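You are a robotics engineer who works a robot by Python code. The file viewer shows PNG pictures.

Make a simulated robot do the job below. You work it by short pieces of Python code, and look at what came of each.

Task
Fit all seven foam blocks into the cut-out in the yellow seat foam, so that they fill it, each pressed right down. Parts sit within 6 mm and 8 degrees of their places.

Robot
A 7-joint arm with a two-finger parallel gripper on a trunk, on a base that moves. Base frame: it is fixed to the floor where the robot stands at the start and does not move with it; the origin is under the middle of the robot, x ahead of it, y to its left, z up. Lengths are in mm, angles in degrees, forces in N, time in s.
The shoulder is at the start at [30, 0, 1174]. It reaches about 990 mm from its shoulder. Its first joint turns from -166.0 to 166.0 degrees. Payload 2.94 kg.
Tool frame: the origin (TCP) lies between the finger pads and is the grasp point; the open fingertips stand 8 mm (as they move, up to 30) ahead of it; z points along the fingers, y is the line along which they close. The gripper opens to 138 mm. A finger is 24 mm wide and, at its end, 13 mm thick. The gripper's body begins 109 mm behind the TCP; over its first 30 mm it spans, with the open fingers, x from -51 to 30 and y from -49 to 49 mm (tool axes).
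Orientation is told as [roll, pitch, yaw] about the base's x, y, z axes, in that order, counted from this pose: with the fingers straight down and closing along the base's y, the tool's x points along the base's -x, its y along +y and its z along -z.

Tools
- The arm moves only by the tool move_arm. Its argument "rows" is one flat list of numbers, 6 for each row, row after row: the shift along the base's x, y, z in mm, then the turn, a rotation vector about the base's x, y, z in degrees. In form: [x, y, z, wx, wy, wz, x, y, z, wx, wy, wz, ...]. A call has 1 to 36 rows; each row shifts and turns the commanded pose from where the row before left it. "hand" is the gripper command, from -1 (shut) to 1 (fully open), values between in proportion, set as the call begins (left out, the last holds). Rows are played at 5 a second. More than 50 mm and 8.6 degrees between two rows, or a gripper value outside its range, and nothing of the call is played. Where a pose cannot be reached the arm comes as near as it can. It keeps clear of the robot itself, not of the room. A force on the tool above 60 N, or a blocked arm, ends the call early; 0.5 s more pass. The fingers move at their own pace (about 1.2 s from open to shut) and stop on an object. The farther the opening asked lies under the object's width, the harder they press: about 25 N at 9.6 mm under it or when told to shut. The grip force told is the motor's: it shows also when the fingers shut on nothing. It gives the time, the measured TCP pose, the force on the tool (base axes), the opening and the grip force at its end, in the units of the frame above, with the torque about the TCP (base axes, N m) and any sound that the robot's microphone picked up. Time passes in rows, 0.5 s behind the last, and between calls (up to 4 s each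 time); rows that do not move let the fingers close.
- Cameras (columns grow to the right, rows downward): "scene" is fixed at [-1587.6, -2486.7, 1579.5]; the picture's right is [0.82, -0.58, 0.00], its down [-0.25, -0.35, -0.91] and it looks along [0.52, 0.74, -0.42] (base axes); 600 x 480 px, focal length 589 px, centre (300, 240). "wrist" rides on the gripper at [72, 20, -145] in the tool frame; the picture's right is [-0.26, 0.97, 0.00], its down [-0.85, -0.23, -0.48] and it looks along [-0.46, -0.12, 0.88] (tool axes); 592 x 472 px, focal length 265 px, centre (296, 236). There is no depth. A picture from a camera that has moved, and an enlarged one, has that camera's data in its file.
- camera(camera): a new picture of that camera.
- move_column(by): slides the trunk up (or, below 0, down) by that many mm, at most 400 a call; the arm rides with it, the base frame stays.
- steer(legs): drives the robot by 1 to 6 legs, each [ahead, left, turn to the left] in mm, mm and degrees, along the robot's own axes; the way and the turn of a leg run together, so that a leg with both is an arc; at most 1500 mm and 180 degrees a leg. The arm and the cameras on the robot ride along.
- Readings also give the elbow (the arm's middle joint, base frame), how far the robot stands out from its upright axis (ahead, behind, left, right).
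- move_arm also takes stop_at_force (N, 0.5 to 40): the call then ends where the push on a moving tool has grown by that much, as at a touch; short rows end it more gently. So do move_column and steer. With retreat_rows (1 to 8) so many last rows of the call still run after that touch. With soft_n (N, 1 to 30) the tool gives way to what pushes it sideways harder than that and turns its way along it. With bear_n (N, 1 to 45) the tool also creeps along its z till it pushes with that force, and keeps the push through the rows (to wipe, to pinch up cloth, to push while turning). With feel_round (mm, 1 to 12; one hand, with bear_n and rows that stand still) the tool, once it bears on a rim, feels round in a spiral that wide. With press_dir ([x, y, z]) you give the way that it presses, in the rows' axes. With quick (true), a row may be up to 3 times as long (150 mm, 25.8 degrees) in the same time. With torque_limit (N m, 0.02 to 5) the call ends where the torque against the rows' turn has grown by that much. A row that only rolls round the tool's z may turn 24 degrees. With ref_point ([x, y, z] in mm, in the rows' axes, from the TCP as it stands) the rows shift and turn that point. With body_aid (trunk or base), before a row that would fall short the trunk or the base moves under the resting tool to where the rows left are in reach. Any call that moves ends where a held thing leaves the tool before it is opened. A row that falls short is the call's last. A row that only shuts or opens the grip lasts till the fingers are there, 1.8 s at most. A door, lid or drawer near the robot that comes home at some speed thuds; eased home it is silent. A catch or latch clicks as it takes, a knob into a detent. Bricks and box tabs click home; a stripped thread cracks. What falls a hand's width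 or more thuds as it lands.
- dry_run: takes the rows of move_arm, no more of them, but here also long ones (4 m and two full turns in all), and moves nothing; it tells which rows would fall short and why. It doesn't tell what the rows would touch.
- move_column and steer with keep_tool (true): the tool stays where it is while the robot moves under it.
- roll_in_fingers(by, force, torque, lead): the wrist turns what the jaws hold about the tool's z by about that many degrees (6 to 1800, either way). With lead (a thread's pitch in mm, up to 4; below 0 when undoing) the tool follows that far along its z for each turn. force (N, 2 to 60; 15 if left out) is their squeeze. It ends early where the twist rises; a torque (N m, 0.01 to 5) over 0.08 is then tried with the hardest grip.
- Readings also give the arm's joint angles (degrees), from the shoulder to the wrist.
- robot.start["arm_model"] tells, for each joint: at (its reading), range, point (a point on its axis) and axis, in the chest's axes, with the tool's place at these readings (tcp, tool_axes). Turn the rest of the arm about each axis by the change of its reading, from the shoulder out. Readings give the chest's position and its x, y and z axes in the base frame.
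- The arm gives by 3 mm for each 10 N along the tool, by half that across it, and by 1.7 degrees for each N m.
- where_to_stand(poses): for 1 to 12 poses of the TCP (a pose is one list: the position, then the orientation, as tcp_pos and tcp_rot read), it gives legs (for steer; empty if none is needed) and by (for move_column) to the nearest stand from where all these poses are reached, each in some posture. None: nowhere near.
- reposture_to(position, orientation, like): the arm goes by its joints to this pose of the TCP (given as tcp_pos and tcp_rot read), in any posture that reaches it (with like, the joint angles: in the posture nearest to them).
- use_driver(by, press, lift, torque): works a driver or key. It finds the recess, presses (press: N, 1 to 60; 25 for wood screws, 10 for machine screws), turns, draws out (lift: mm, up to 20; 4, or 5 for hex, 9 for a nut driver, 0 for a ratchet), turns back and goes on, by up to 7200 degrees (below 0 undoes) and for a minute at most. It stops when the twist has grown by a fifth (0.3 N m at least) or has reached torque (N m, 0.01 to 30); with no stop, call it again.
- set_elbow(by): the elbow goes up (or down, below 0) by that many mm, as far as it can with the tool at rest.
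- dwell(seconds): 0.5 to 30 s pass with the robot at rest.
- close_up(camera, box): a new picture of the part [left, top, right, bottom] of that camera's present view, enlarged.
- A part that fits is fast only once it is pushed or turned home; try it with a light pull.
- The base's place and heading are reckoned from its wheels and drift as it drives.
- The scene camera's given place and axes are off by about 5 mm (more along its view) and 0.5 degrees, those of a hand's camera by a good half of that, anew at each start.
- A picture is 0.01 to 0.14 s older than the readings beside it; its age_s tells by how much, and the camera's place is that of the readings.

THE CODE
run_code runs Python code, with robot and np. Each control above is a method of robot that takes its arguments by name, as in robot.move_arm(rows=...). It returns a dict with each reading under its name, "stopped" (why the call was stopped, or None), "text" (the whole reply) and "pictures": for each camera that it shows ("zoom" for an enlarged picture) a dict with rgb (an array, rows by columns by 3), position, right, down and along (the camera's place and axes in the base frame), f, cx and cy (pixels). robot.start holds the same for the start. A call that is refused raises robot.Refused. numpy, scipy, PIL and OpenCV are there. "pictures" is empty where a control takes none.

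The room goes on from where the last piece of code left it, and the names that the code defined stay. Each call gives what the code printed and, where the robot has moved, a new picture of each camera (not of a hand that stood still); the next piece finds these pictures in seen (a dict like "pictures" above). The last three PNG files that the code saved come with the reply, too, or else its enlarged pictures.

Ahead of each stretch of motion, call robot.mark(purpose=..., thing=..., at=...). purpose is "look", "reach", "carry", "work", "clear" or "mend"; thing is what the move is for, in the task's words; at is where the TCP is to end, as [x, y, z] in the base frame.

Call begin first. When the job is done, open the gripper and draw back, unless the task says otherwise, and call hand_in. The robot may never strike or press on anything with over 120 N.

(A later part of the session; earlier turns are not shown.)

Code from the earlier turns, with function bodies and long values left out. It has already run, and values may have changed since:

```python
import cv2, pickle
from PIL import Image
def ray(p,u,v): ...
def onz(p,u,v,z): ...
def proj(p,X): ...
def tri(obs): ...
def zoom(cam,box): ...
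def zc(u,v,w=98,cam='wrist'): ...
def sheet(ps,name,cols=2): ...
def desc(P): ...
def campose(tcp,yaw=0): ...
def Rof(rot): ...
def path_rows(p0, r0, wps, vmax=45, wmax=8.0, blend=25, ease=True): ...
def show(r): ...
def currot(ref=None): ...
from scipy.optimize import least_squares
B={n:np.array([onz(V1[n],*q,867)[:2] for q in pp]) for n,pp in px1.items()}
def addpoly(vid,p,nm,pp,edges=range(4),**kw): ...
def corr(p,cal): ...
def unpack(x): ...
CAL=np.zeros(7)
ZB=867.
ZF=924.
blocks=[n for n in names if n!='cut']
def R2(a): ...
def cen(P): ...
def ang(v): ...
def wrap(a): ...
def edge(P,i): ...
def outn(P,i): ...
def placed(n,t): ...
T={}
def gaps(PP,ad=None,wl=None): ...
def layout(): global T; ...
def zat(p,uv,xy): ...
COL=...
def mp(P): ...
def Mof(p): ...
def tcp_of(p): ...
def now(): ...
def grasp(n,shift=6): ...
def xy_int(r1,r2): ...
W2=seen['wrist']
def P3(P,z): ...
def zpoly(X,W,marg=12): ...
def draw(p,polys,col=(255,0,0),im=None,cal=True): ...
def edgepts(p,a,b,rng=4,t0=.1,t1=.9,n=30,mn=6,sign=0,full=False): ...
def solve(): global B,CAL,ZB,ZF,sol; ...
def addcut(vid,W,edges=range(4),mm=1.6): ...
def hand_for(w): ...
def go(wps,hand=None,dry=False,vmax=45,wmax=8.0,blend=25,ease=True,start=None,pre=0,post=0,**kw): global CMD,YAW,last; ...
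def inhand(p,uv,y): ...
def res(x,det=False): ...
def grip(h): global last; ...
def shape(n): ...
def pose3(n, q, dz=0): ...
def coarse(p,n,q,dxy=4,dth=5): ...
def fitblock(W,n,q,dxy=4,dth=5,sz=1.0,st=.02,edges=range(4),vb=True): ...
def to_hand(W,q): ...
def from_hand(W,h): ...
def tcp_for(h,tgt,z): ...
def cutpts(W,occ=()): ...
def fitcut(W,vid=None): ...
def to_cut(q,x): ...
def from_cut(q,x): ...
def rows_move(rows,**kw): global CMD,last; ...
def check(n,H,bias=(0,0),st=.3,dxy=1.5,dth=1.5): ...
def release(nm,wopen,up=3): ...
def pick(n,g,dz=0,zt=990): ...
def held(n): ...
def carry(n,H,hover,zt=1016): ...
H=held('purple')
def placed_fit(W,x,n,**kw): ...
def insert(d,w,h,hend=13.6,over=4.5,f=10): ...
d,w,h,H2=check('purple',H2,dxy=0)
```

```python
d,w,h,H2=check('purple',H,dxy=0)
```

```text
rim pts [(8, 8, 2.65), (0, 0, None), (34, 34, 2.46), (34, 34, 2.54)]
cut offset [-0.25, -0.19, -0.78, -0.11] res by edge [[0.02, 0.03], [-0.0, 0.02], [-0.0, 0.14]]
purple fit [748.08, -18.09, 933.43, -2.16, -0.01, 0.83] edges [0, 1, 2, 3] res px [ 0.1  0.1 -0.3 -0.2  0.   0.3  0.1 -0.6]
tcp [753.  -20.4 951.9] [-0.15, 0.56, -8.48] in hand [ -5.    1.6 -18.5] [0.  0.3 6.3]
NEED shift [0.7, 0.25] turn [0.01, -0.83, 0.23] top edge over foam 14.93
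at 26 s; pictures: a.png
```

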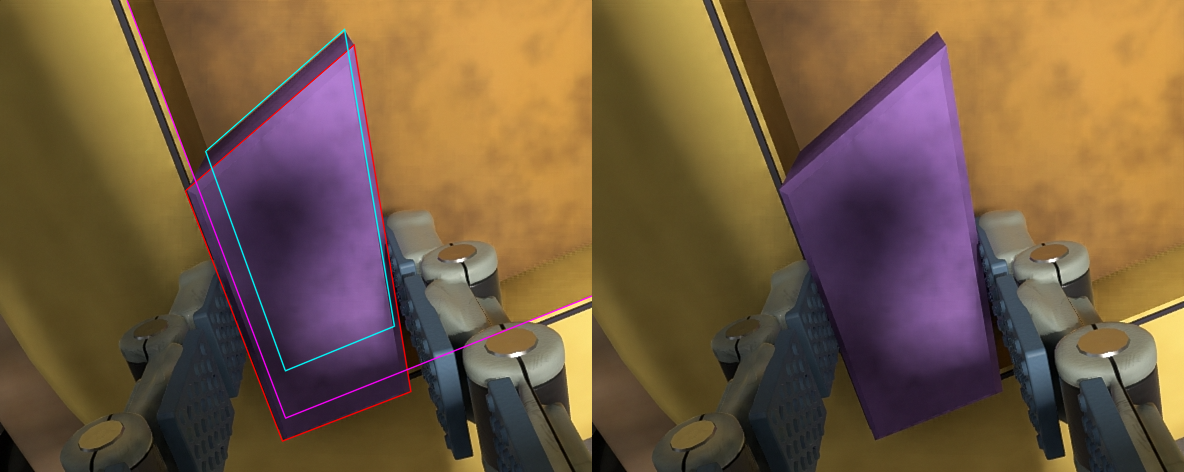

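```python
hsv=cv2.cvtColor(W2['rgb'],cv2.COLOR_RGB2HSV);m=((hsv[...,0]>19)&(hsv[...,0]<32)&(hsv[...,1]>90)).astype(np.uint8)
m=cv2.morphologyEx(m,cv2.MORPH_OPEN,np.ones((3,3)))
cn=max(cv2.findContours(m,cv2.RETR_EXTERNAL,cv2.CHAIN_APPROX_NONE)[0],key=cv2.contourArea);cn=cv2.convexHull(cn)[:,0]
SEAT=np.array([onz(corr(W2,CAL),u,v,895)[:2] for u,v in cn])
im=np.full((900,1300,3),60,np.uint8);cv2.fillPoly(im,[mp(SEAT)],(220,200,80));cv2.fillPoly(im,[mp(B['cut'])],(0,0,0))
def fingers(xy,yaw,w,th=13): return [np.array([[-12,sg*w/2],[12,sg*w/2],[12,sg*(w/2+th)],[-12,sg*(w/2+th)]])@R2(yaw).T+xy for sg in(1,-1)]
for n in blocks: cv2.fillPoly(im,[mp(placed(n,T[n]))],COL[n])
for n in['white','blue','pink','grey','orange']:
    cv2.fillPoly(im,[mp(B[n])],COL[n])
for n in['white','blue','pink','grey','orange']:
    g=grasp(n)
    for th in(13,26): cv2.polylines(im,[mp(f) for f in fingers(g['xy'],g['yaw'],g['w']+25,th)],True,(255,0,0),1)
g=grasp('white',2);cv2.polylines(im,[mp(f) for f in fingers(T['white'][:2]+R2(T['white'][2])@(g['xy']-cen(B['white'])),g['yaw']+T['white'][2],g['w'],23)],True,(255,0,0),1)
Image.fromarray(im).save('a.png');print(g)
```

```text
{'xy': array([607.9, 397.6]), 'yaw': np.float64(36.309477515326606), 'w': np.float64(49.157726650073435), 'ext': [[-29.0, 15.0], [-31.0, 37.0]]}
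at 26 s; pictures: a.png
```

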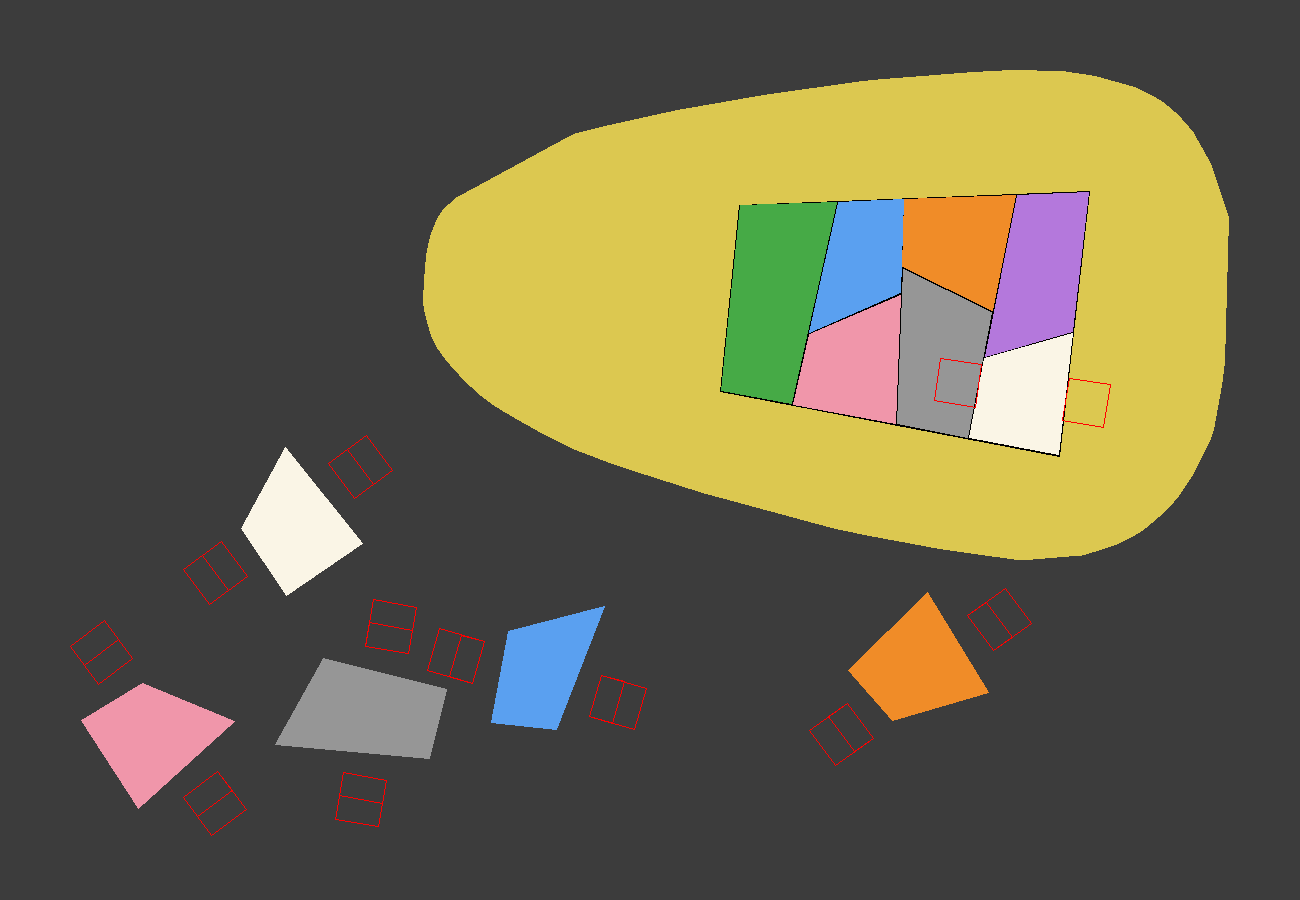

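```python
g=grasp('white',2)
r=release('purple',g['w']+25,up=6)
if r['width']>55: pick('white',g,zt=995)
```

```text
{'stopped': None, 't': 27.2, 'tcp_pos': [755.3, -18.6, 954.8], 'tcp_rot': [0.2, 0.0, -8.4], 'ft_force': [-0.2, 0.2, 0.0], 'wrist_torque': [-0.03, 0.04, 0.01], 'width': 73.6, 'grip_force': 0.1, 'joint angles': [-4.1, 56.2, -11.6, 60.2, 10.7, 64.5, 1.2], 'chest position': [78.7, -1.3, 1172.8], 'robot x, y, heading': [80.3, -4.3, -0.2]}
{"joints allow a turn about the tool's z of": [190.0, -200.0]}
aim [607.9 397.6 881.4] [ 0.   0.  36.3] sum of rows [608.1 397.2 884.5   0.3  -0.2  36.4]
{'stopped': None, 't': 30.7, 'tcp_pos': [609.2, 398.6, 882.5], 'tcp_rot': [0.0, -0.2, 36.4], 'ft_force': [0.6, 0.0, 0.5], 'wrist_torque': [-0.02, -0.05, -0.01], 'width': 73.6, 'grip_force': 0.1, 'joint angles': [-39.2, 60.3, -1.1, 63.8, 1.3, 55.8, 1.6], 'chest position': [78.4, -1.3, 1172.8], 'robot x, y, heading': [80.3, -4.3, -0.2]}
{"joints allow a turn about the tool's z of": [190.0, -200.0]}
{'stopped': None, 't': 31.4, 'tcp_pos': [609.2, 398.6, 882.7], 'tcp_rot': [0.0, -0.2, 36.4], 'ft_force': [0.2, -0.1, 0.7], 'wrist_torque': [0.03, -0.02, 0.01], 'width': 48.8, 'grip_force': 24.9, 'joint angles': [-39.2, 60.2, -1.1, 63.9, 1.3, 55.8, 1.6], 'chest position': [78.5, -1.4, 1172.7], 'robot x, y, heading': [80.3, -4.3, -0.2]}
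{'mean force': [-0.15, 0.18, -0.14], "joints allow a turn about the tool's z of": [190.0, -200.0]}
at 31 s; pictures: scene, wrist
```

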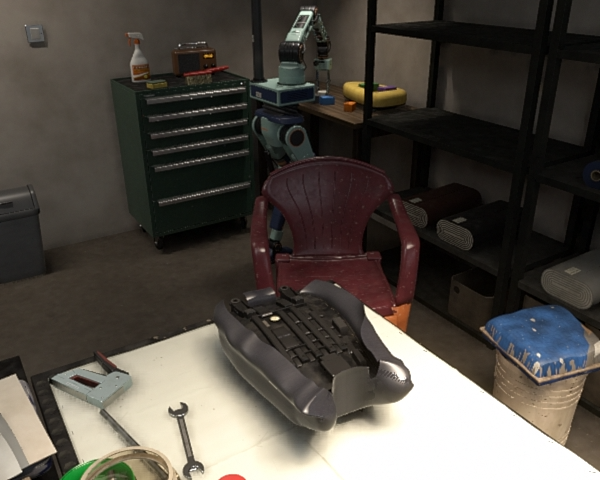

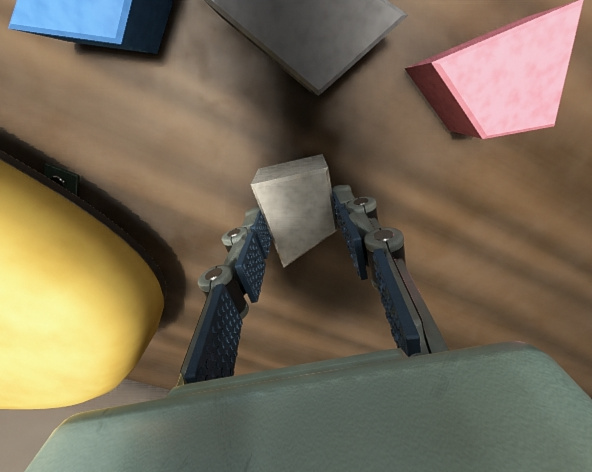

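```python
t,e,W=now()
q,im,p=fitblock(W,'pink',np.r_[cen(B['pink']),ZB,0]);addpoly(6,p,'pink',proj(corr(p,CAL),pose3('pink',q)),rng=2.5);sheet([im],'a.png',1)
solve();layout()
H=held('white')
if abs(H[0][2]+20)<2.5: r=carry('white',H,52,zt=1022)
```

```text
pink fit [490.69, 476.31, 861.15, -0.03, -0.01, -0.01] edges [0, 1, 2, 3] res px [ 0.2 -0.7  0.2  0.5 -0.5 -0.7  0.3  0.5]
cal [0.06, -0.22, -0.06, -1.99, -1.32, -0.15, -0.1] [-1.7 -1.6 -0.5] sd [0.05, 0.05, 0.07, 0.56, 0.57, 0.66, 0.11, 0.86, 0.83, 0.59, 0.58] ZB 861.19 ZF 919.09 rms 0.072 drift [0.16, -0.31, -0.03] dv [[-0.24, -0.28, -0.54, -0.0, 0.01, 0.02], [0.29, -1.19, -0.05, -0.02, -0.02, -0.03], [0.37, 0.72, -0.1, 0.02, -0.01, 0.01], [-0.16, -0.21, 0.07, 0.01, 0.01, 0.01]]
gaps [1.08, 0.63] rms 0.08722266132200457 max 0.17855174786422356
white fit [607.04, 397.19, 861.28, -0.41, 0.0, -0.0] edges [0, 1, 2, 3] res px [-0.1 -0.1 -0.1  0.3 -0.1 -0.2  0.1  0. ]
was [607.4 395.7] in hand [ -2.   -0.4 -21.5] [  0.    0.  -36.7]
aim [ 681.7   -8.8 1006.1] [ 0.   0.  -8.5] sum of rows [ 681.5  -10.3 1007.8    0.3   -0.1   -8.4]
{'stopped': None, 't': 34.9, 'tcp_pos': [684.7, -9.3, 1008.9], 'tcp_rot': [0.3, -0.1, -8.5], 'ft_force': [-0.9, 0.2, 0.1], 'wrist_torque': [0.01, 0.0, 0.01], 'width': 48.8, 'grip_force': 25.0, 'joint angles': [-7.9, 40.3, -13.6, 81.2, 10.5, 59.5, 0.5], 'chest position': [78.7, -1.3, 1173.0], 'robot x, y, heading': [80.3, -4.3, -0.2]}
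{"joints allow a turn about the tool's z of": [200.0, -210.0]}
at 35 s; pictures: scene, wrist, a.png, b.png
```

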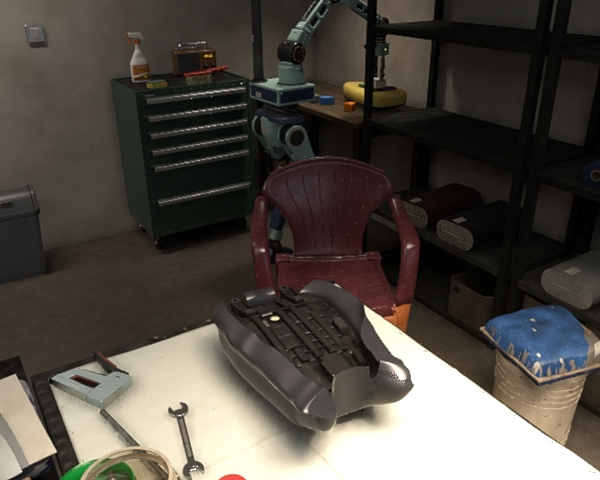

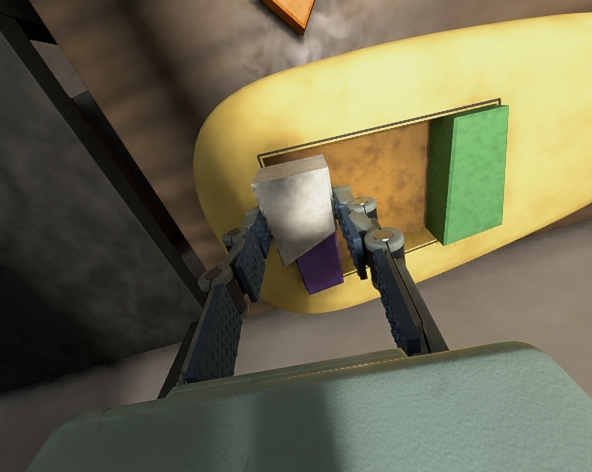

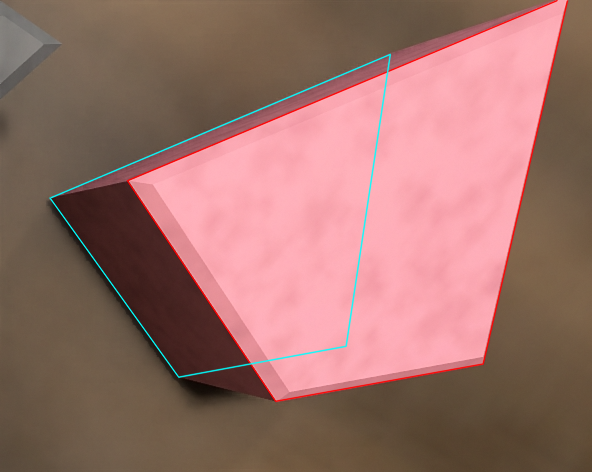

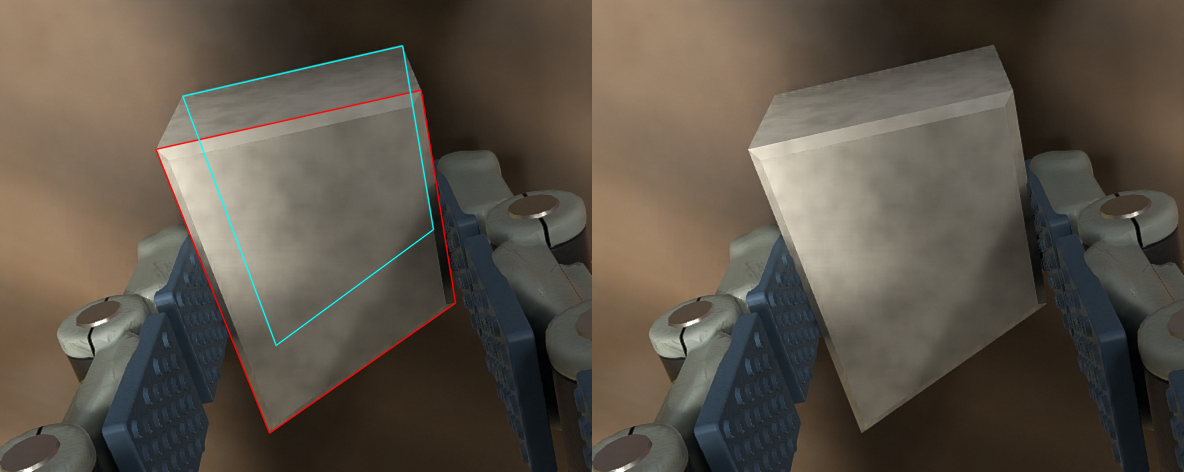

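```python
t,e,W=now();x=fitcut(W,7);solve();layout();x=fitcut(W)
sheet([placed_fit(W,x,n)[1] for n in['green','purple']],'b.png')
d,w,h,H2=check('white',H)
```

```text
rim pts [(93, 75, 2.59), (0, 0, None), (26, 26, 2.52), (20, 2, 2.57)]
cut offset [-0.33, -0.01, 0.47, -0.09] res by edge [[0.0, 0.36], [0.0, 0.02], [0.0, 0.01]]
cal [0.06, -0.23, -0.07, -1.95, -1.25, -0.11, -0.09] [-1.6 -1.6 -0.5] sd [0.05, 0.05, 0.07, 0.54, 0.56, 0.66, 0.1, 0.85, 0.82, 0.58, 0.55] ZB 861.25 ZF 919.16 rms 0.070 drift [0.09, -0.24, -0.04] dv [[0.22, -1.11, 0.0, -0.02, -0.02, -0.04], [0.28, 0.81, -0.03, 0.02, -0.01, 0.0], [-0.14, -0.19, 0.13, 0.01, 0.01, 0.01], [0.24, -0.18, -0.3, -0.02, 0.0, 0.04]]
gaps [1.08, 0.64] rms 0.08771470509309384 max 0.17880011769032733
rim pts [(93, 73, 2.6), (0, 0, None), (26, 26, 2.53), (20, 2, 2.57)]
cut offset [-0.25, -0.1, 0.4, -0.07] res by edge [[0.0, 0.36], [0.0, 0.01], [0.0, 0.0]]
green fit [736.12, 130.75, 933.56, -80.14, -0.0, -0.0] edges [0, 1, 2, 3] res px [ 0.1  0.1 -0.  -0.2  0.   0.1 -0.1 -0. ]
   PLACED green off [0.58, 0.61, -0.12] h 13.99 tilt [-0. -0.]
purple fit [749.53, -17.8, 933.36, -1.8, 0.0, -0.0] edges [1, 2, 3] res px [ 0.2 -0.4 -0.2  0.2 -0.4  0.2]
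   PLACED purple off [0.33, -0.26, 0.08] h 13.80 tilt [ 0. -0.]
rim pts [(93, 73, 2.59), (0, 0, None), (26, 26, 2.53), (20, 2, 2.57)]
cut offset [-0.25, -0.1, 0.4, -0.07] res by edge [[0.0, 0.01], [0.0, 0.01], [0.0, 0.0]]
white fit [680.89, -10.46, 985.84, -45.27, 0.25, -0.14] edges [0, 1, 2, 3] res px [ 0.1 -0.1 -0.1  0.1 -0.  -0.   0.   0. ]
tcp [ 682.8  -10.4 1007.3] [0.25, -0.11, -8.57] in hand [ -1.9  -0.4 -21.5] [  0.    0.  -36.7]
NEED shift [-1.5, 1.69] turn [-0.25, 0.14, 0.02] top edge over foam 66.27
at 35 s; pictures: b.png, a.png
```

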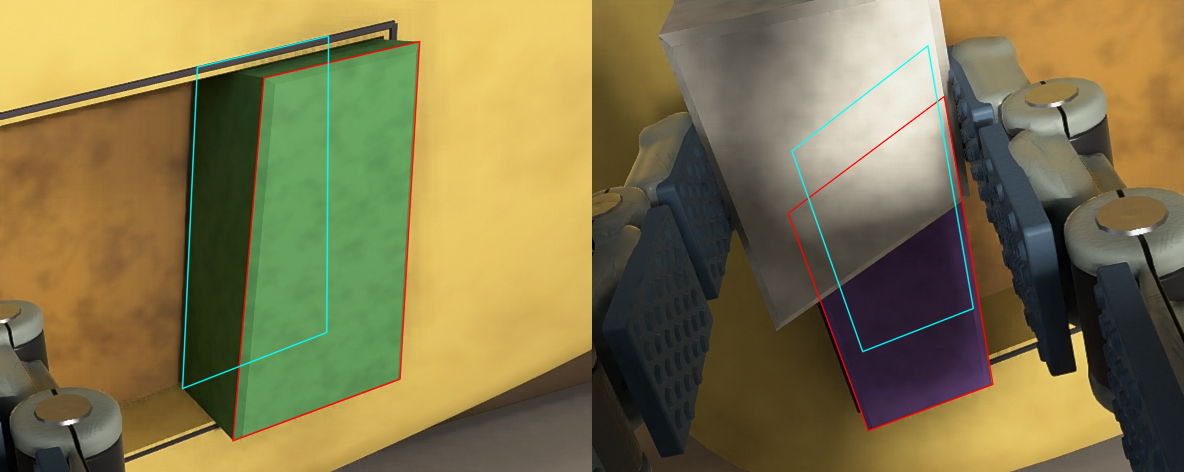

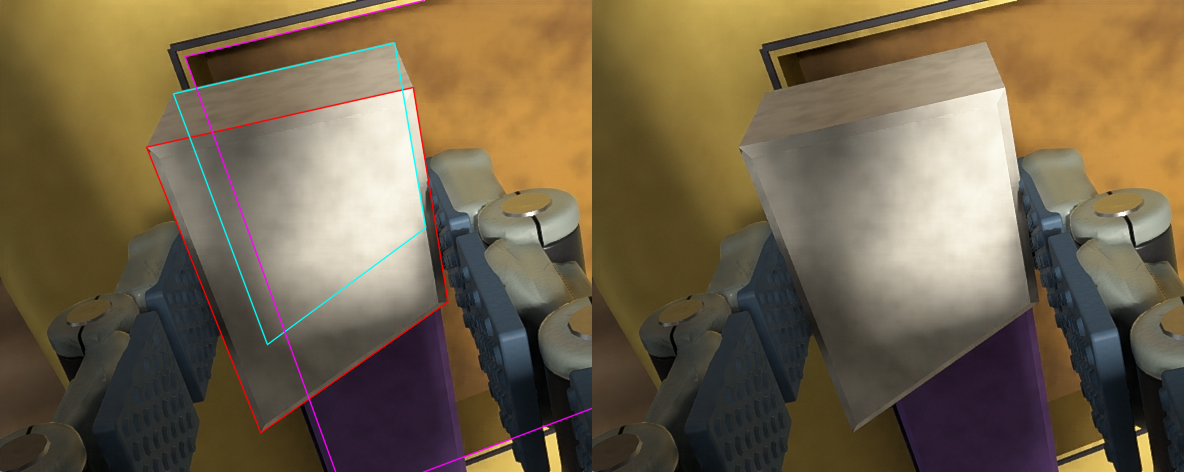

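```python
def lower(d,w,dz,f=6,step=3):
    k=max(0,int(np.ceil((dz-5)/step)))
    return rows_move([np.r_[d[:2]/2,-min(2.5,dz/2),w*.4]]*2+[[0,0,-(dz-5)/max(k,1),0,0,0]]*k,stop_at_force=f)
r=lower(d,w,h-46)
```

```text
{'stopped': None, 't': 36.8, 'tcp_pos': [680.8, -7.1, 986.2], 'tcp_rot': [-0.2, 0.1, -8.5], 'ft_force': [-0.2, -0.6, -0.3], 'wrist_torque': [0.02, 0.0, 0.02], 'width': 48.8, 'grip_force': 24.9, 'joint angles': [-8.3, 41.6, -13.4, 82.9, 10.4, 56.9, 0.8], 'chest position': [78.5, -1.3, 1173.0], 'robot x, y, heading': [80.3, -4.3, -0.2]}
{"joints allow a turn about the tool's z of": [200.0, -210.0]}
at 37 s; pictures: scene, wrist
```

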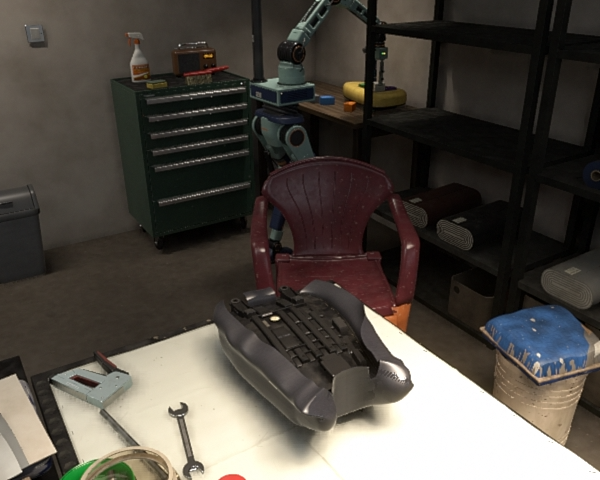

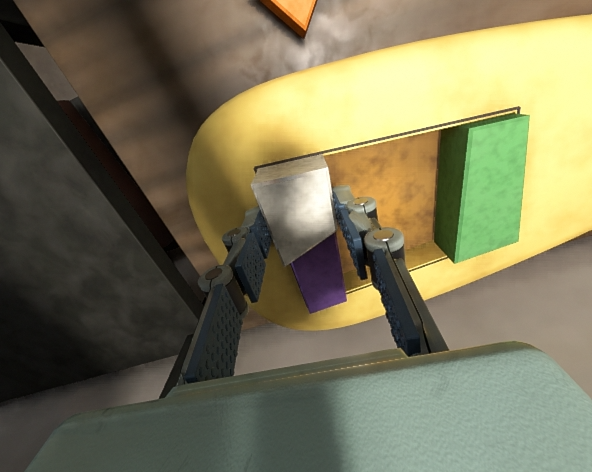

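```python
d,w,h,H2=check('white',H2,dxy=0)
```

```text
rim pts [(93, 69, 2.53), (0, 0, None), (34, 34, 2.56), (27, 0, None)]
cut offset [-0.41, 0.56, 0.0, -0.11] res by edge [[0.0, 0.01], [0.0, 0.01]]
white fit [676.23, -8.24, 964.35, -45.31, -0.14, 0.26] edges [0, 1, 2, 3] res px [ 0.  -0.1 -0.1  0.1 -0.1  0.   0.1 -0. ]
tcp [678.3  -8.1 985.8] [-0.22, 0.21, -8.63] in hand [ -1.9  -0.4 -21.5] [  0.    0.  -36.7]
NEED shift [2.79, 0.01] turn [0.14, -0.26, 0.01] top edge over foam 45.19
at 37 s; pictures: a.png
```

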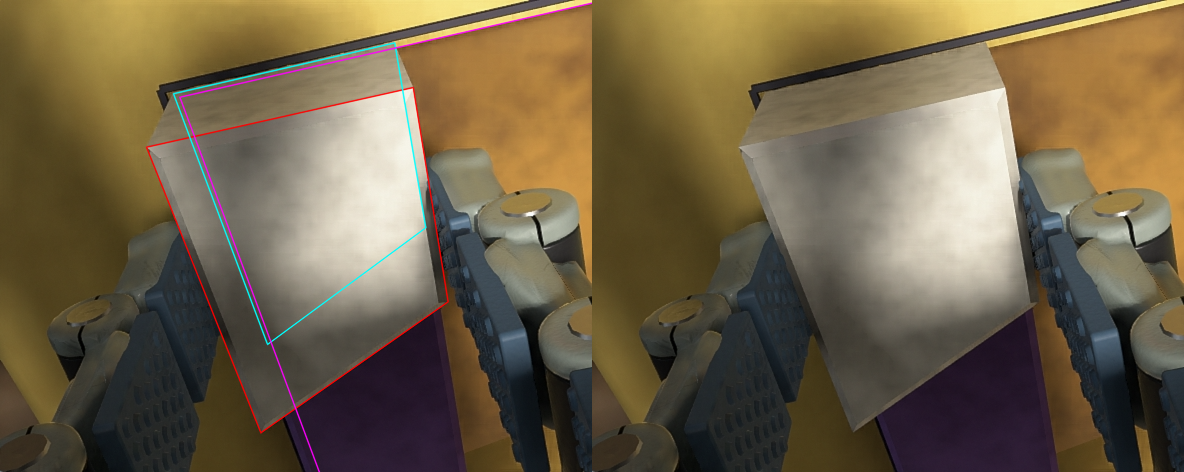

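```python
r=rows_move([[1.4,0,-.5,.05,-.1,0],[.8,0,-1.5,0,-.05,0],[0,0,-2,0,0,0],[0,0,-2.5,0,0,0],[0,0,-2.5,0,0,0]],stop_at_force=6)
```

```text
{'stopped': None, 't': 38.3, 'tcp_pos': [683.0, -7.2, 978.1], 'tcp_rot': [-0.2, 0.1, -8.5], 'ft_force': [-0.7, -0.7, -0.1], 'wrist_torque': [0.02, -0.01, 0.03], 'width': 48.8, 'grip_force': 25.7, 'joint angles': [-8.0, 42.6, -13.3, 82.5, 10.6, 56.3, 0.7], 'chest position': [78.5, -1.3, 1173.0], 'robot x, y, heading': [80.3, -4.3, -0.2]}
{"joints allow a turn about the tool's z of": [200.0, -210.0]}
at 38 s; pictures: scene, wrist
```

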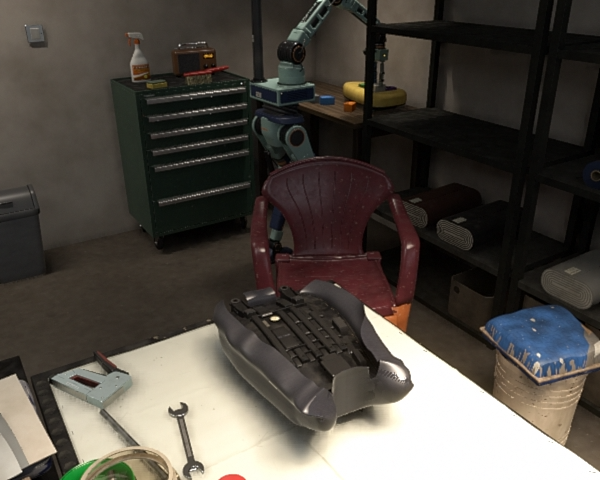

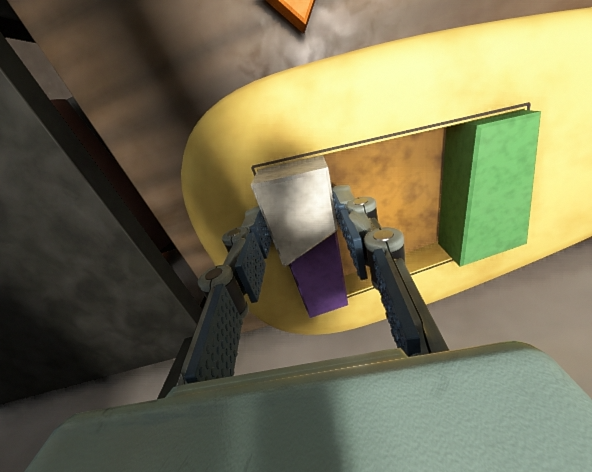

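```python
d,w,h,H2=check('white',H2,dxy=0)
```

```text
rim pts [(92, 92, 2.57), (0, 0, None), (34, 34, 2.56), (26, 0, None)]
cut offset [-0.44, 0.76, 0.0, -0.11] res by edge [[0.0, 0.01], [0.0, 0.01]]
white fit [679.06, -7.86, 955.82, -45.28, -0.1, 0.28] edges [0, 1, 2, 3] res px [-0.   0.   0.1 -0.1 -0.   0.  -0.   0. ]
tcp [681.1  -7.7 977.2] [-0.24, 0.22, -8.63] in hand [ -2.   -0.4 -21.4] [  0.    0.1 -36.6]
NEED shift [-0.07, -0.15] turn [0.1, -0.28, -0.01] top edge over foam 36.66
at 38 s; pictures: a.png
```

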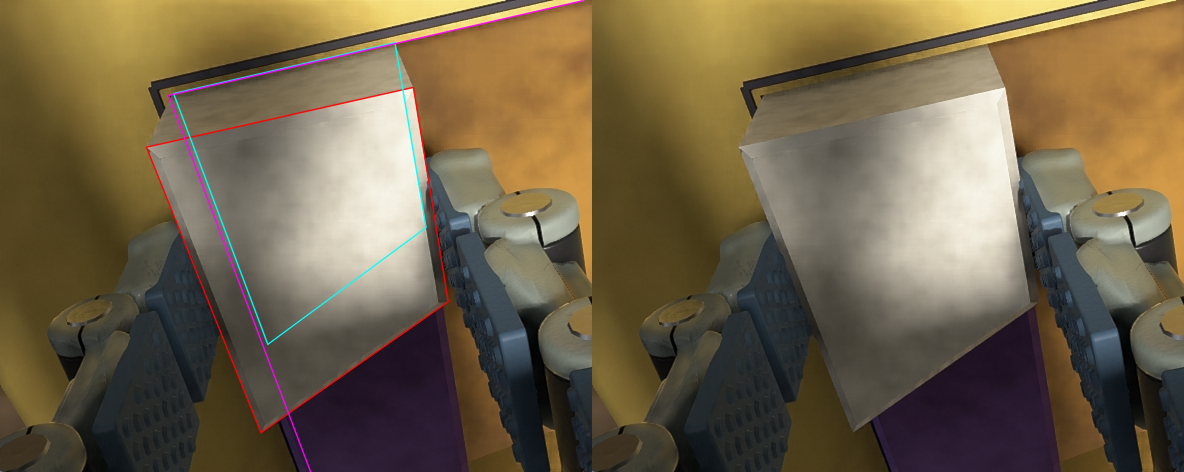

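```python
r=rows_move([[0,-.1,-5,0,0,0]]*4+[[0,0,-2.1,0,0,0]]*4,stop_at_force=11)
```

```text
{'stopped': "stopped in row 8: the force on the tool changed by as much as was asked; the commanded pose now lies on the row's line, as far along as the tool got", 't': 40.6, 'tcp_pos': [683.3, -9.5, 956.1], 'tcp_rot': [0.0, -0.2, -8.4], 'ft_force': [0.5, 0.4, 2.9], 'wrist_torque': [0.01, 0.0, -0.02], 'width': 48.8, 'grip_force': 24.6, 'joint angles': [-7.5, 44.3, -12.6, 83.4, 11.1, 53.4, 0.2], 'chest position': [78.3, -1.3, 1172.9], 'robot x, y, heading': [80.3, -4.4, -0.2]}
{"joints allow a turn about the tool's z of": [200.0, -210.0], 'stopped in row 8': "the force on the tool changed by as much as was asked; the commanded pose now lies on the row's line, as far along as the tool got"}
at 41 s; pictures: scene, wrist
```

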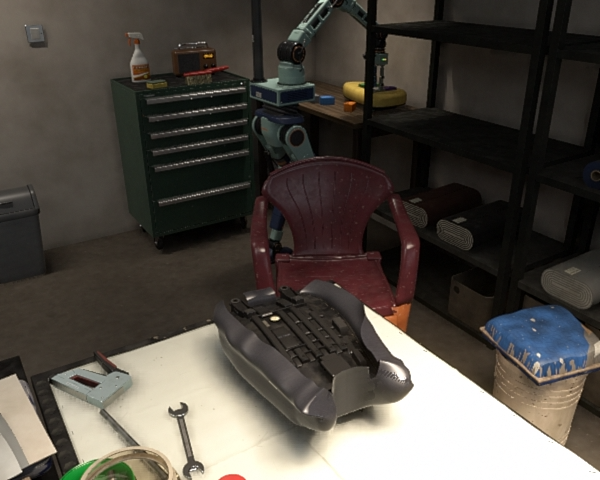

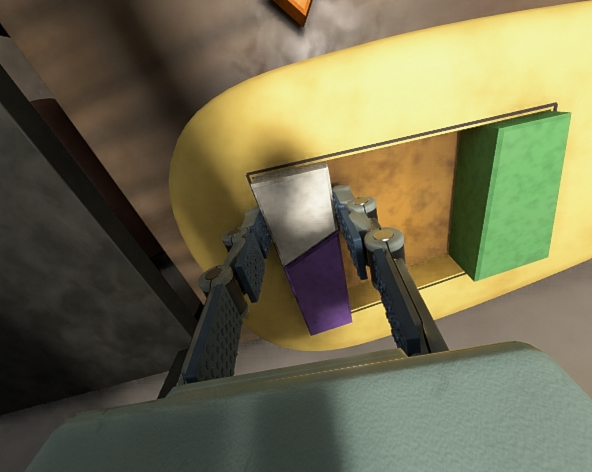

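```python
d,w,h,H2=check('white',H2,dxy=0)
```

```text
rim pts [(93, 86, 2.54), (0, 0, None), (36, 36, 2.59), (36, 0, None)]
cut offset [-0.82, -1.76, 0.0, -0.02] res by edge [[0.0, 0.01], [-0.0, 0.01]]
white fit [679.6, -8.9, 933.14, -45.24, 0.19, -0.06] edges [0, 1, 2, 3] res px [ 0.  -0.1 -0.3  0.5 -0.1 -0.1  0.2 -0. ]
tcp [681.6  -8.8 954.6] [0.09, -0.01, -8.57] in hand [ -1.9  -0.4 -21.4] [  0.1   0.1 -36.7]
NEED shift [-0.76, -1.6] turn [-0.19, 0.06, 0.04] top edge over foam 13.98
at 41 s; pictures: a.png
```

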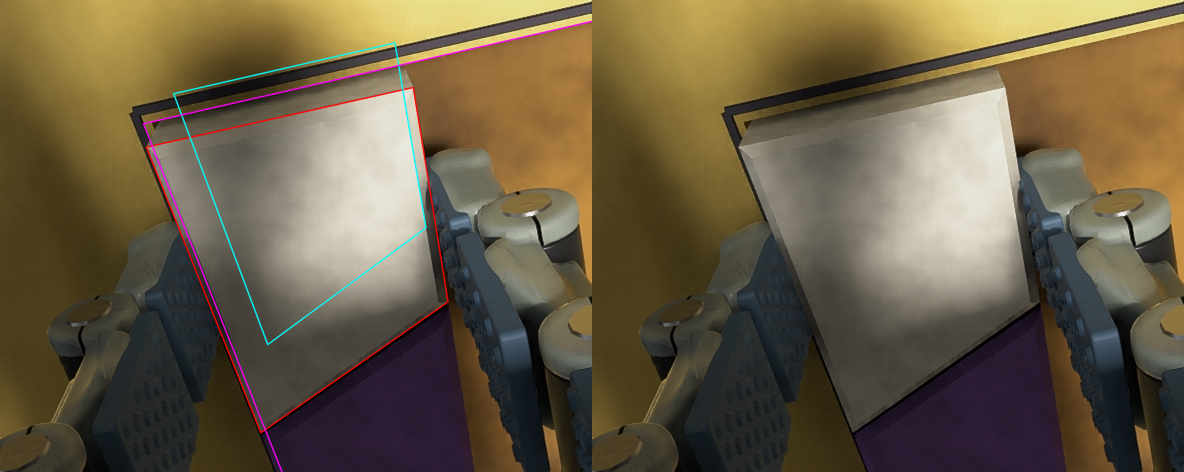

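```python
def fitcut(W,vid=None,usegreen=True):
    pts,pics=cutpts(W);C=B['cut'];c0=C.mean(0);o=corr(W,CAL)['position']
    ok=~np.isnan(pts[:,4]);I=pts[:,0].astype(int);good=ok&(abs(pts[:,3]-pts[:,4]-2.5)<.3)
    print('rim pts',[(int((I==i).sum()),int((good&(I==i)).sum())) for i in range(4)])
    al=pts;pts=pts[good];I=I[good];N=np.array([outn(C,i) for i in I]);E=np.c_[N[:,1],-N[:,0]]
    X=P3(C[I]+E*pts[:,2:3]+N*pts[:,4:5],ZF);G=[]
    def f(x):
        Y=o[:2]+(X-o)[:,:2]*(ZF+x[2]-o[2])/(ZF-o[2]);Y=(Y-c0-x[:2])@R2(x[3])+c0;ex=[]
        for a,nn,Xg in G:
            Z=o[:2]+(Xg-o)[:,:2]*(ZF+13.7+x[2]-o[2])/(ZF+13.7-o[2]);Z=(Z-c0-x[:2])@R2(x[3])+c0;ex+=list((Z-a)@nn/.1)
        return np.r_[((Y-C[I])*N).sum(1)/.1,x[2]/.5,x[:2]/2,ex]
    so=least_squares(f,np.zeros(4),loss='soft_l1')
    if usegreen:
        tg=T['green']+[.55,.6,-.12];Pg=placed('green',tg)
        q,im,p=fitblock(W,'green',from_cut(np.r_[tg[:2],ZF+13.7,tg[2],0,0],so.x),dxy=2.5,dth=.5,sz=.5,vb=False);c=corr(p,CAL);uv=proj(c,pose3('green',q))
        for i in range(4):
            e_=edgepts(p,*edge(uv,i),rng=2.5)
            if e_ is not None: G.append((Pg[i],outn(Pg,i),np.array([onz(c,*u,ZF+13.7) for u in e_])))
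        so=least_squares(f,so.x,loss='soft_l1')
    x=so.x;rr=so.fun[:len(I)]*.1
    print('cut offset',np.round(x,2).tolist(),'res by edge',[np.round([np.median(rr[I==i]),rr[I==i].std()],2).tolist() for i in range(4) if (I==i).any()],'green res',so.fun[len(I)+3:]*.1)
    return x
t,e,W=now();x=fitcut(W);sheet([placed_fit(W,x,n)[1] for n in['green','purple']],'b.png')
d,w,h,H2=check('white',H2,dxy=0)
```

```text
rim pts [(93, 86), (0, 0), (36, 36), (36, 0)]
cut offset [-0.29, 0.24, -0.61, -0.03] res by edge [[-0.0, 0.01], [-0.01, 0.01]] green res [ 0.1 -0.1  0.4  0.5  0.1 -0.1 -0.1 -0.2]
green fit [735.97, 130.82, 932.66, -80.2, -0.0, -0.0] edges [0, 1, 2, 3] res px [-0.   0.1  0.1 -0.3  0.   0.   0.  -0.1]
   PLACED green off [0.53, 0.34, -0.22] h 14.10 tilt [-0. -0.]
purple fit [748.0, -17.59, 933.96, -1.93, -0.0, -0.0] edges [0, 1, 2, 3] res px [-0.  -0.3 -0.7  0.6 -0.3 -0.1  0.7 -0.7]
   PLACED purple off [-1.21, -0.4, -0.09] h 15.40 tilt [-0. -0.]
rim pts [(93, 83), (0, 0), (36, 36), (36, 0)]
cut offset [-0.29, 0.24, -0.6, -0.03] res by edge [[-0.0, 0.01], [-0.01, 0.01]] green res [ 0.1 -0.1  0.4  0.5  0.1 -0.1 -0.1 -0.2]
white fit [679.61, -8.9, 933.14, -45.23, 0.2, -0.08] edges [0, 1, 2, 3] res px [ 0.  -0.1 -0.2  0.4 -0.1 -0.1  0.2 -0. ]
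tcp [681.6  -8.8 954.6] [0.09, -0.01, -8.57] in hand [ -1.9  -0.4 -21.4] [  0.1   0.  -36.7]
NEED shift [-0.23, 0.41] turn [-0.2, 0.08, 0.03] top edge over foam 14.58
at 41 s; pictures: b.png, a.png
```

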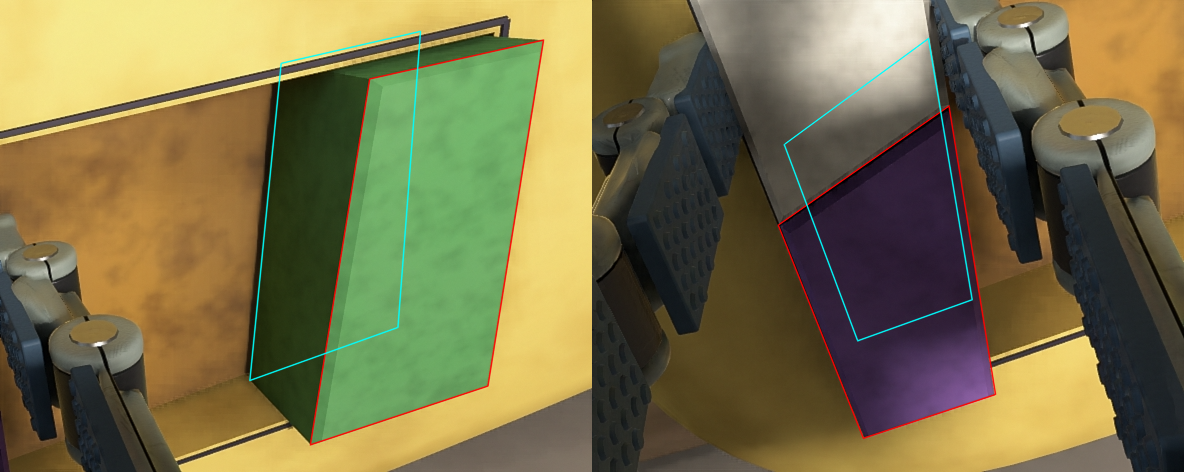

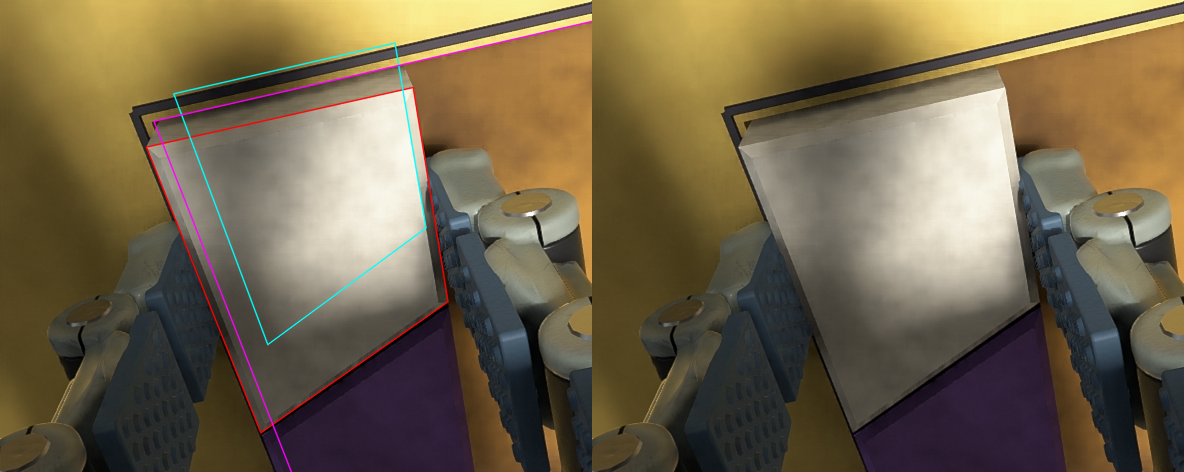

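```python
g=grasp('blue',6);print(g)
t,e,_=now();go([((t[0],t[1],990),e[2]),((*g['xy'],980),g['yaw']),((*g['xy'],881),g['yaw'])],dry=True)
r=release('white',g['w']+25,up=4)
if r['width']>58: pick('blue',g,dz=.5)
```

```text
{'xy': array([522.8, 262.2]), 'yaw': np.float64(163.93420882100887), 'w': np.float64(42.98175711410185), 'ext': [[-21.0, 30.0], [-49.0, 24.0]]}
26 every row is in reach
{'stopped': None, 't': 41.4, 'tcp_pos': [681.9, -7.7, 957.6], 'tcp_rot': [0.0, -0.3, -8.4], 'ft_force': [-0.2, 1.1, -0.3], 'wrist_torque': [-0.02, -0.01, 0.0], 'width': 67.3, 'grip_force': 0.1, 'joint angles': [-7.6, 43.8, -12.7, 83.7, 11.1, 53.5, 0.2], 'chest position': [78.5, -1.3, 1173.0], 'robot x, y, heading': [80.3, -4.3, -0.2]}
{"joints allow a turn about the tool's z of": [200.0, -210.0]}
aim [522.8 262.2 881.8] [  0.    0.  163.9] sum of rows [524.7 262.3 879.    0.2  -0.1 164.1]
{'stopped': None, 't': 47.0, 'tcp_pos': [522.5, 264.0, 883.2], 'tcp_rot': [0.2, 0.1, 164.0], 'ft_force': [-0.4, -0.1, -0.3], 'wrist_torque': [0.02, -0.01, -0.01], 'width': 67.3, 'grip_force': 0.0, 'joint angles': [-14.6, 43.8, 23.6, 104.0, -27.1, 37.8, -110.0], 'chest position': [79.4, 0.2, 1174.6], 'robot x, y, heading': [80.3, -4.3, -0.2]}
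{"joints allow a turn about the tool's z of": [350.0, -90.0]}
{'stopped': None, 't': 47.7, 'tcp_pos': [522.4, 263.8, 883.4], 'tcp_rot': [0.2, 0.1, 164.0], 'ft_force': [0.2, 0.4, 0.2], 'wrist_torque': [-0.04, -0.01, 0.01], 'width': 42.4, 'grip_force': 24.7, 'joint angles': [-14.6, 43.8, 23.6, 104.0, -27.1, 37.8, -110.0], 'chest position': [79.3, -0.0, 1174.5], 'robot x, y, heading': [80.3, -4.3, -0.2]}
{'mean force': [0.17, -0.11, 0.06], "joints allow a turn about the tool's z of": [350.0, -90.0]}
at 48 s; pictures: scene, wrist
```

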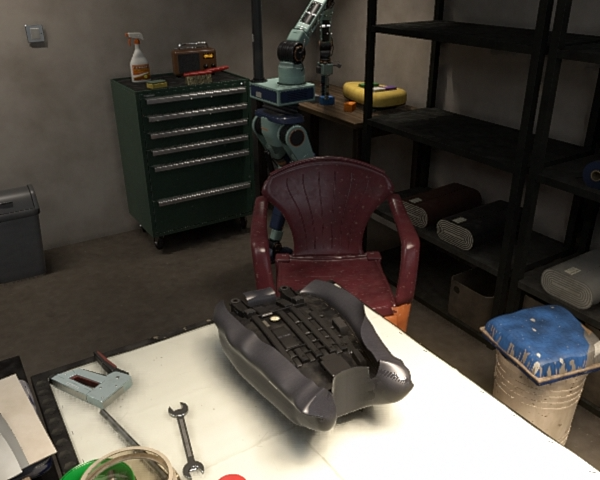

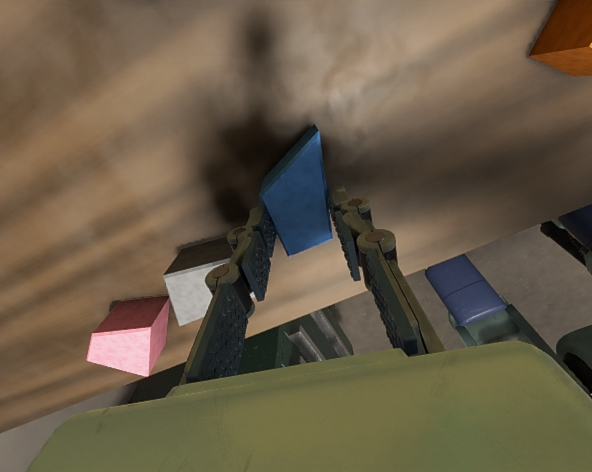

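```python
H=held('blue')
if abs(H[0][2]+20.5)<2.6: r=carry('blue',H,52,zt=1022)
```

```text
blue fit [527.69, 259.54, 861.59, 0.47, 0.0, -0.0] edges [0, 1, 2, 3] res px [ 0.1 -0.2  0.5 -0.3 -0.  -0.  -0.3  0.4]
was [528.1 258.8] in hand [ -8.1   3.1 -21.1] [   0.1    0.1 -163.4]
aim [ 763.4   78.  1005.7] [ 0.   0.  -7.7] sum of rows [ 767.4   75.5 1002.1    0.2    0.    -7.5]
{'stopped': None, 't': 53.3, 'tcp_pos': [765.3, 74.7, 1007.6], 'tcp_rot': [0.1, -0.2, -7.4], 'ft_force': [-0.3, 0.6, -0.1], 'wrist_torque': [0.02, -0.02, 0.01], 'width': 42.4, 'grip_force': 25.0, 'joint angles': [-10.3, 55.4, -8.5, 52.5, 7.5, 72.2, 10.6], 'chest position': [79.1, 0.1, 1174.5], 'robot x, y, heading': [80.3, -4.3, -0.2]}
{"joints allow a turn about the tool's z of": [180.0, -200.0]}
at 53 s; pictures: scene, wrist, b.png
```

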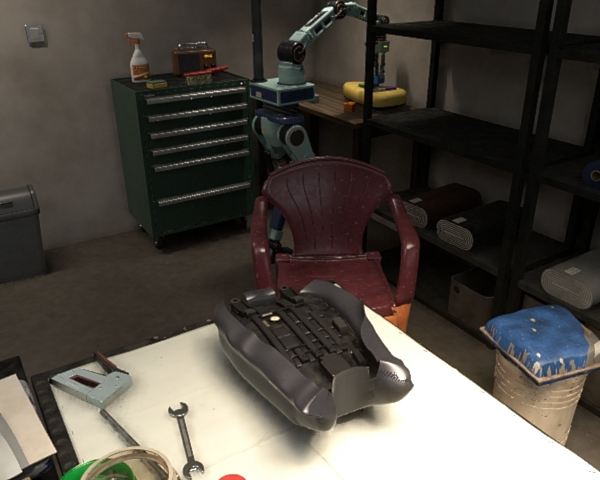

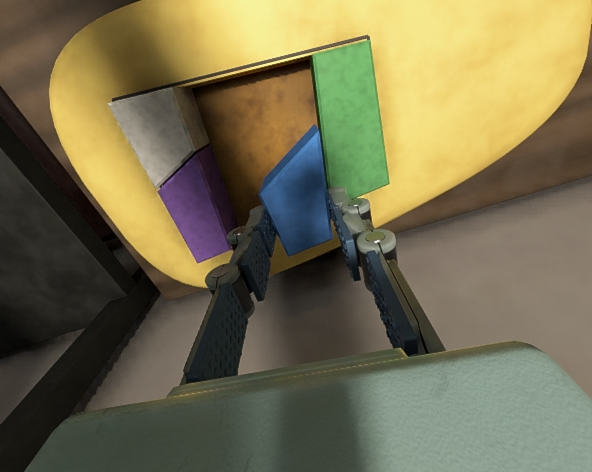

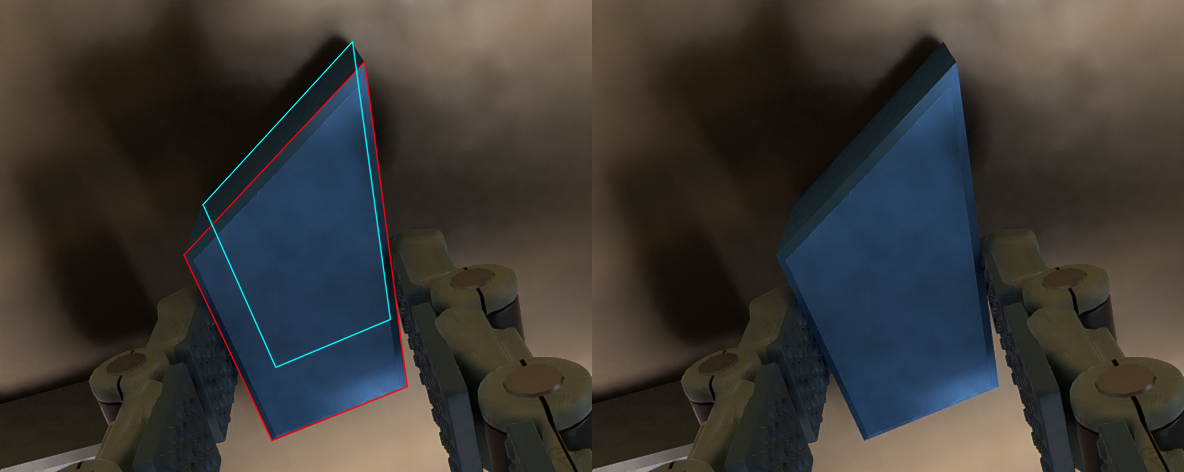

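```python
t,e,W=now();x=fitcut(W)
sheet([placed_fit(W,x,n)[1] for n in['purple','white']],'b.png')
d,w,h,H2=check('blue',H)
```

```text
rim pts [(58, 34), (0, 0), (0, 0), (1, 1)]
cut offset [0.62, 1.08, 1.14, 0.02] res by edge [[-0.01, 0.02], [0.04, 0.0]] green res [ 0.  -0.   0.3 -0.3 -0.  -0.   0.9  0.9]
purple fit [750.39, -16.49, 934.25, -2.01, 0.0, -0.0] edges [0, 1, 2, 3] res px [-0.1 -0.1  0.   0.2 -0.2 -0.1  0.1  0.2]
   PLACED purple off [0.21, -0.15, -0.22] h 13.94 tilt [ 0. -0.]
white fit [679.71, -7.54, 934.99, -45.12, 0.0, 0.0] edges [0, 1, 2, 3] res px [-0.5 -0.   0.4  0.2 -0.5 -0.2  0.2  0. ]
   PLACED white off [-0.6, 0.23, 0.04] h 14.68 tilt [0. 0.]
rim pts [(55, 31), (0, 0), (0, 0), (1, 1)]
cut offset [0.62, 1.08, 1.14, 0.03] res by edge [[-0.01, 0.02], [0.03, 0.0]] green res [ 0.  -0.   0.3 -0.3 -0.  -0.1  0.9  0.8]
blue fit [757.38, 79.98, 985.49, -170.95, 0.07, -0.18] edges [0, 1, 2, 3] res px [ 0.1 -0.2  0.4 -0.2 -0.2  0.1 -0.1  0.3]
tcp [ 764.9   75.8 1006.5] [0.16, -0.16, -7.49] in hand [ -8.1   3.1 -21. ] [   0.1   -0.  -163.5]
NEED shift [-0.89, 3.2] turn [-0.07, 0.18, -0.2] top edge over foam 65.19
at 53 s; pictures: b.png, a.png
```

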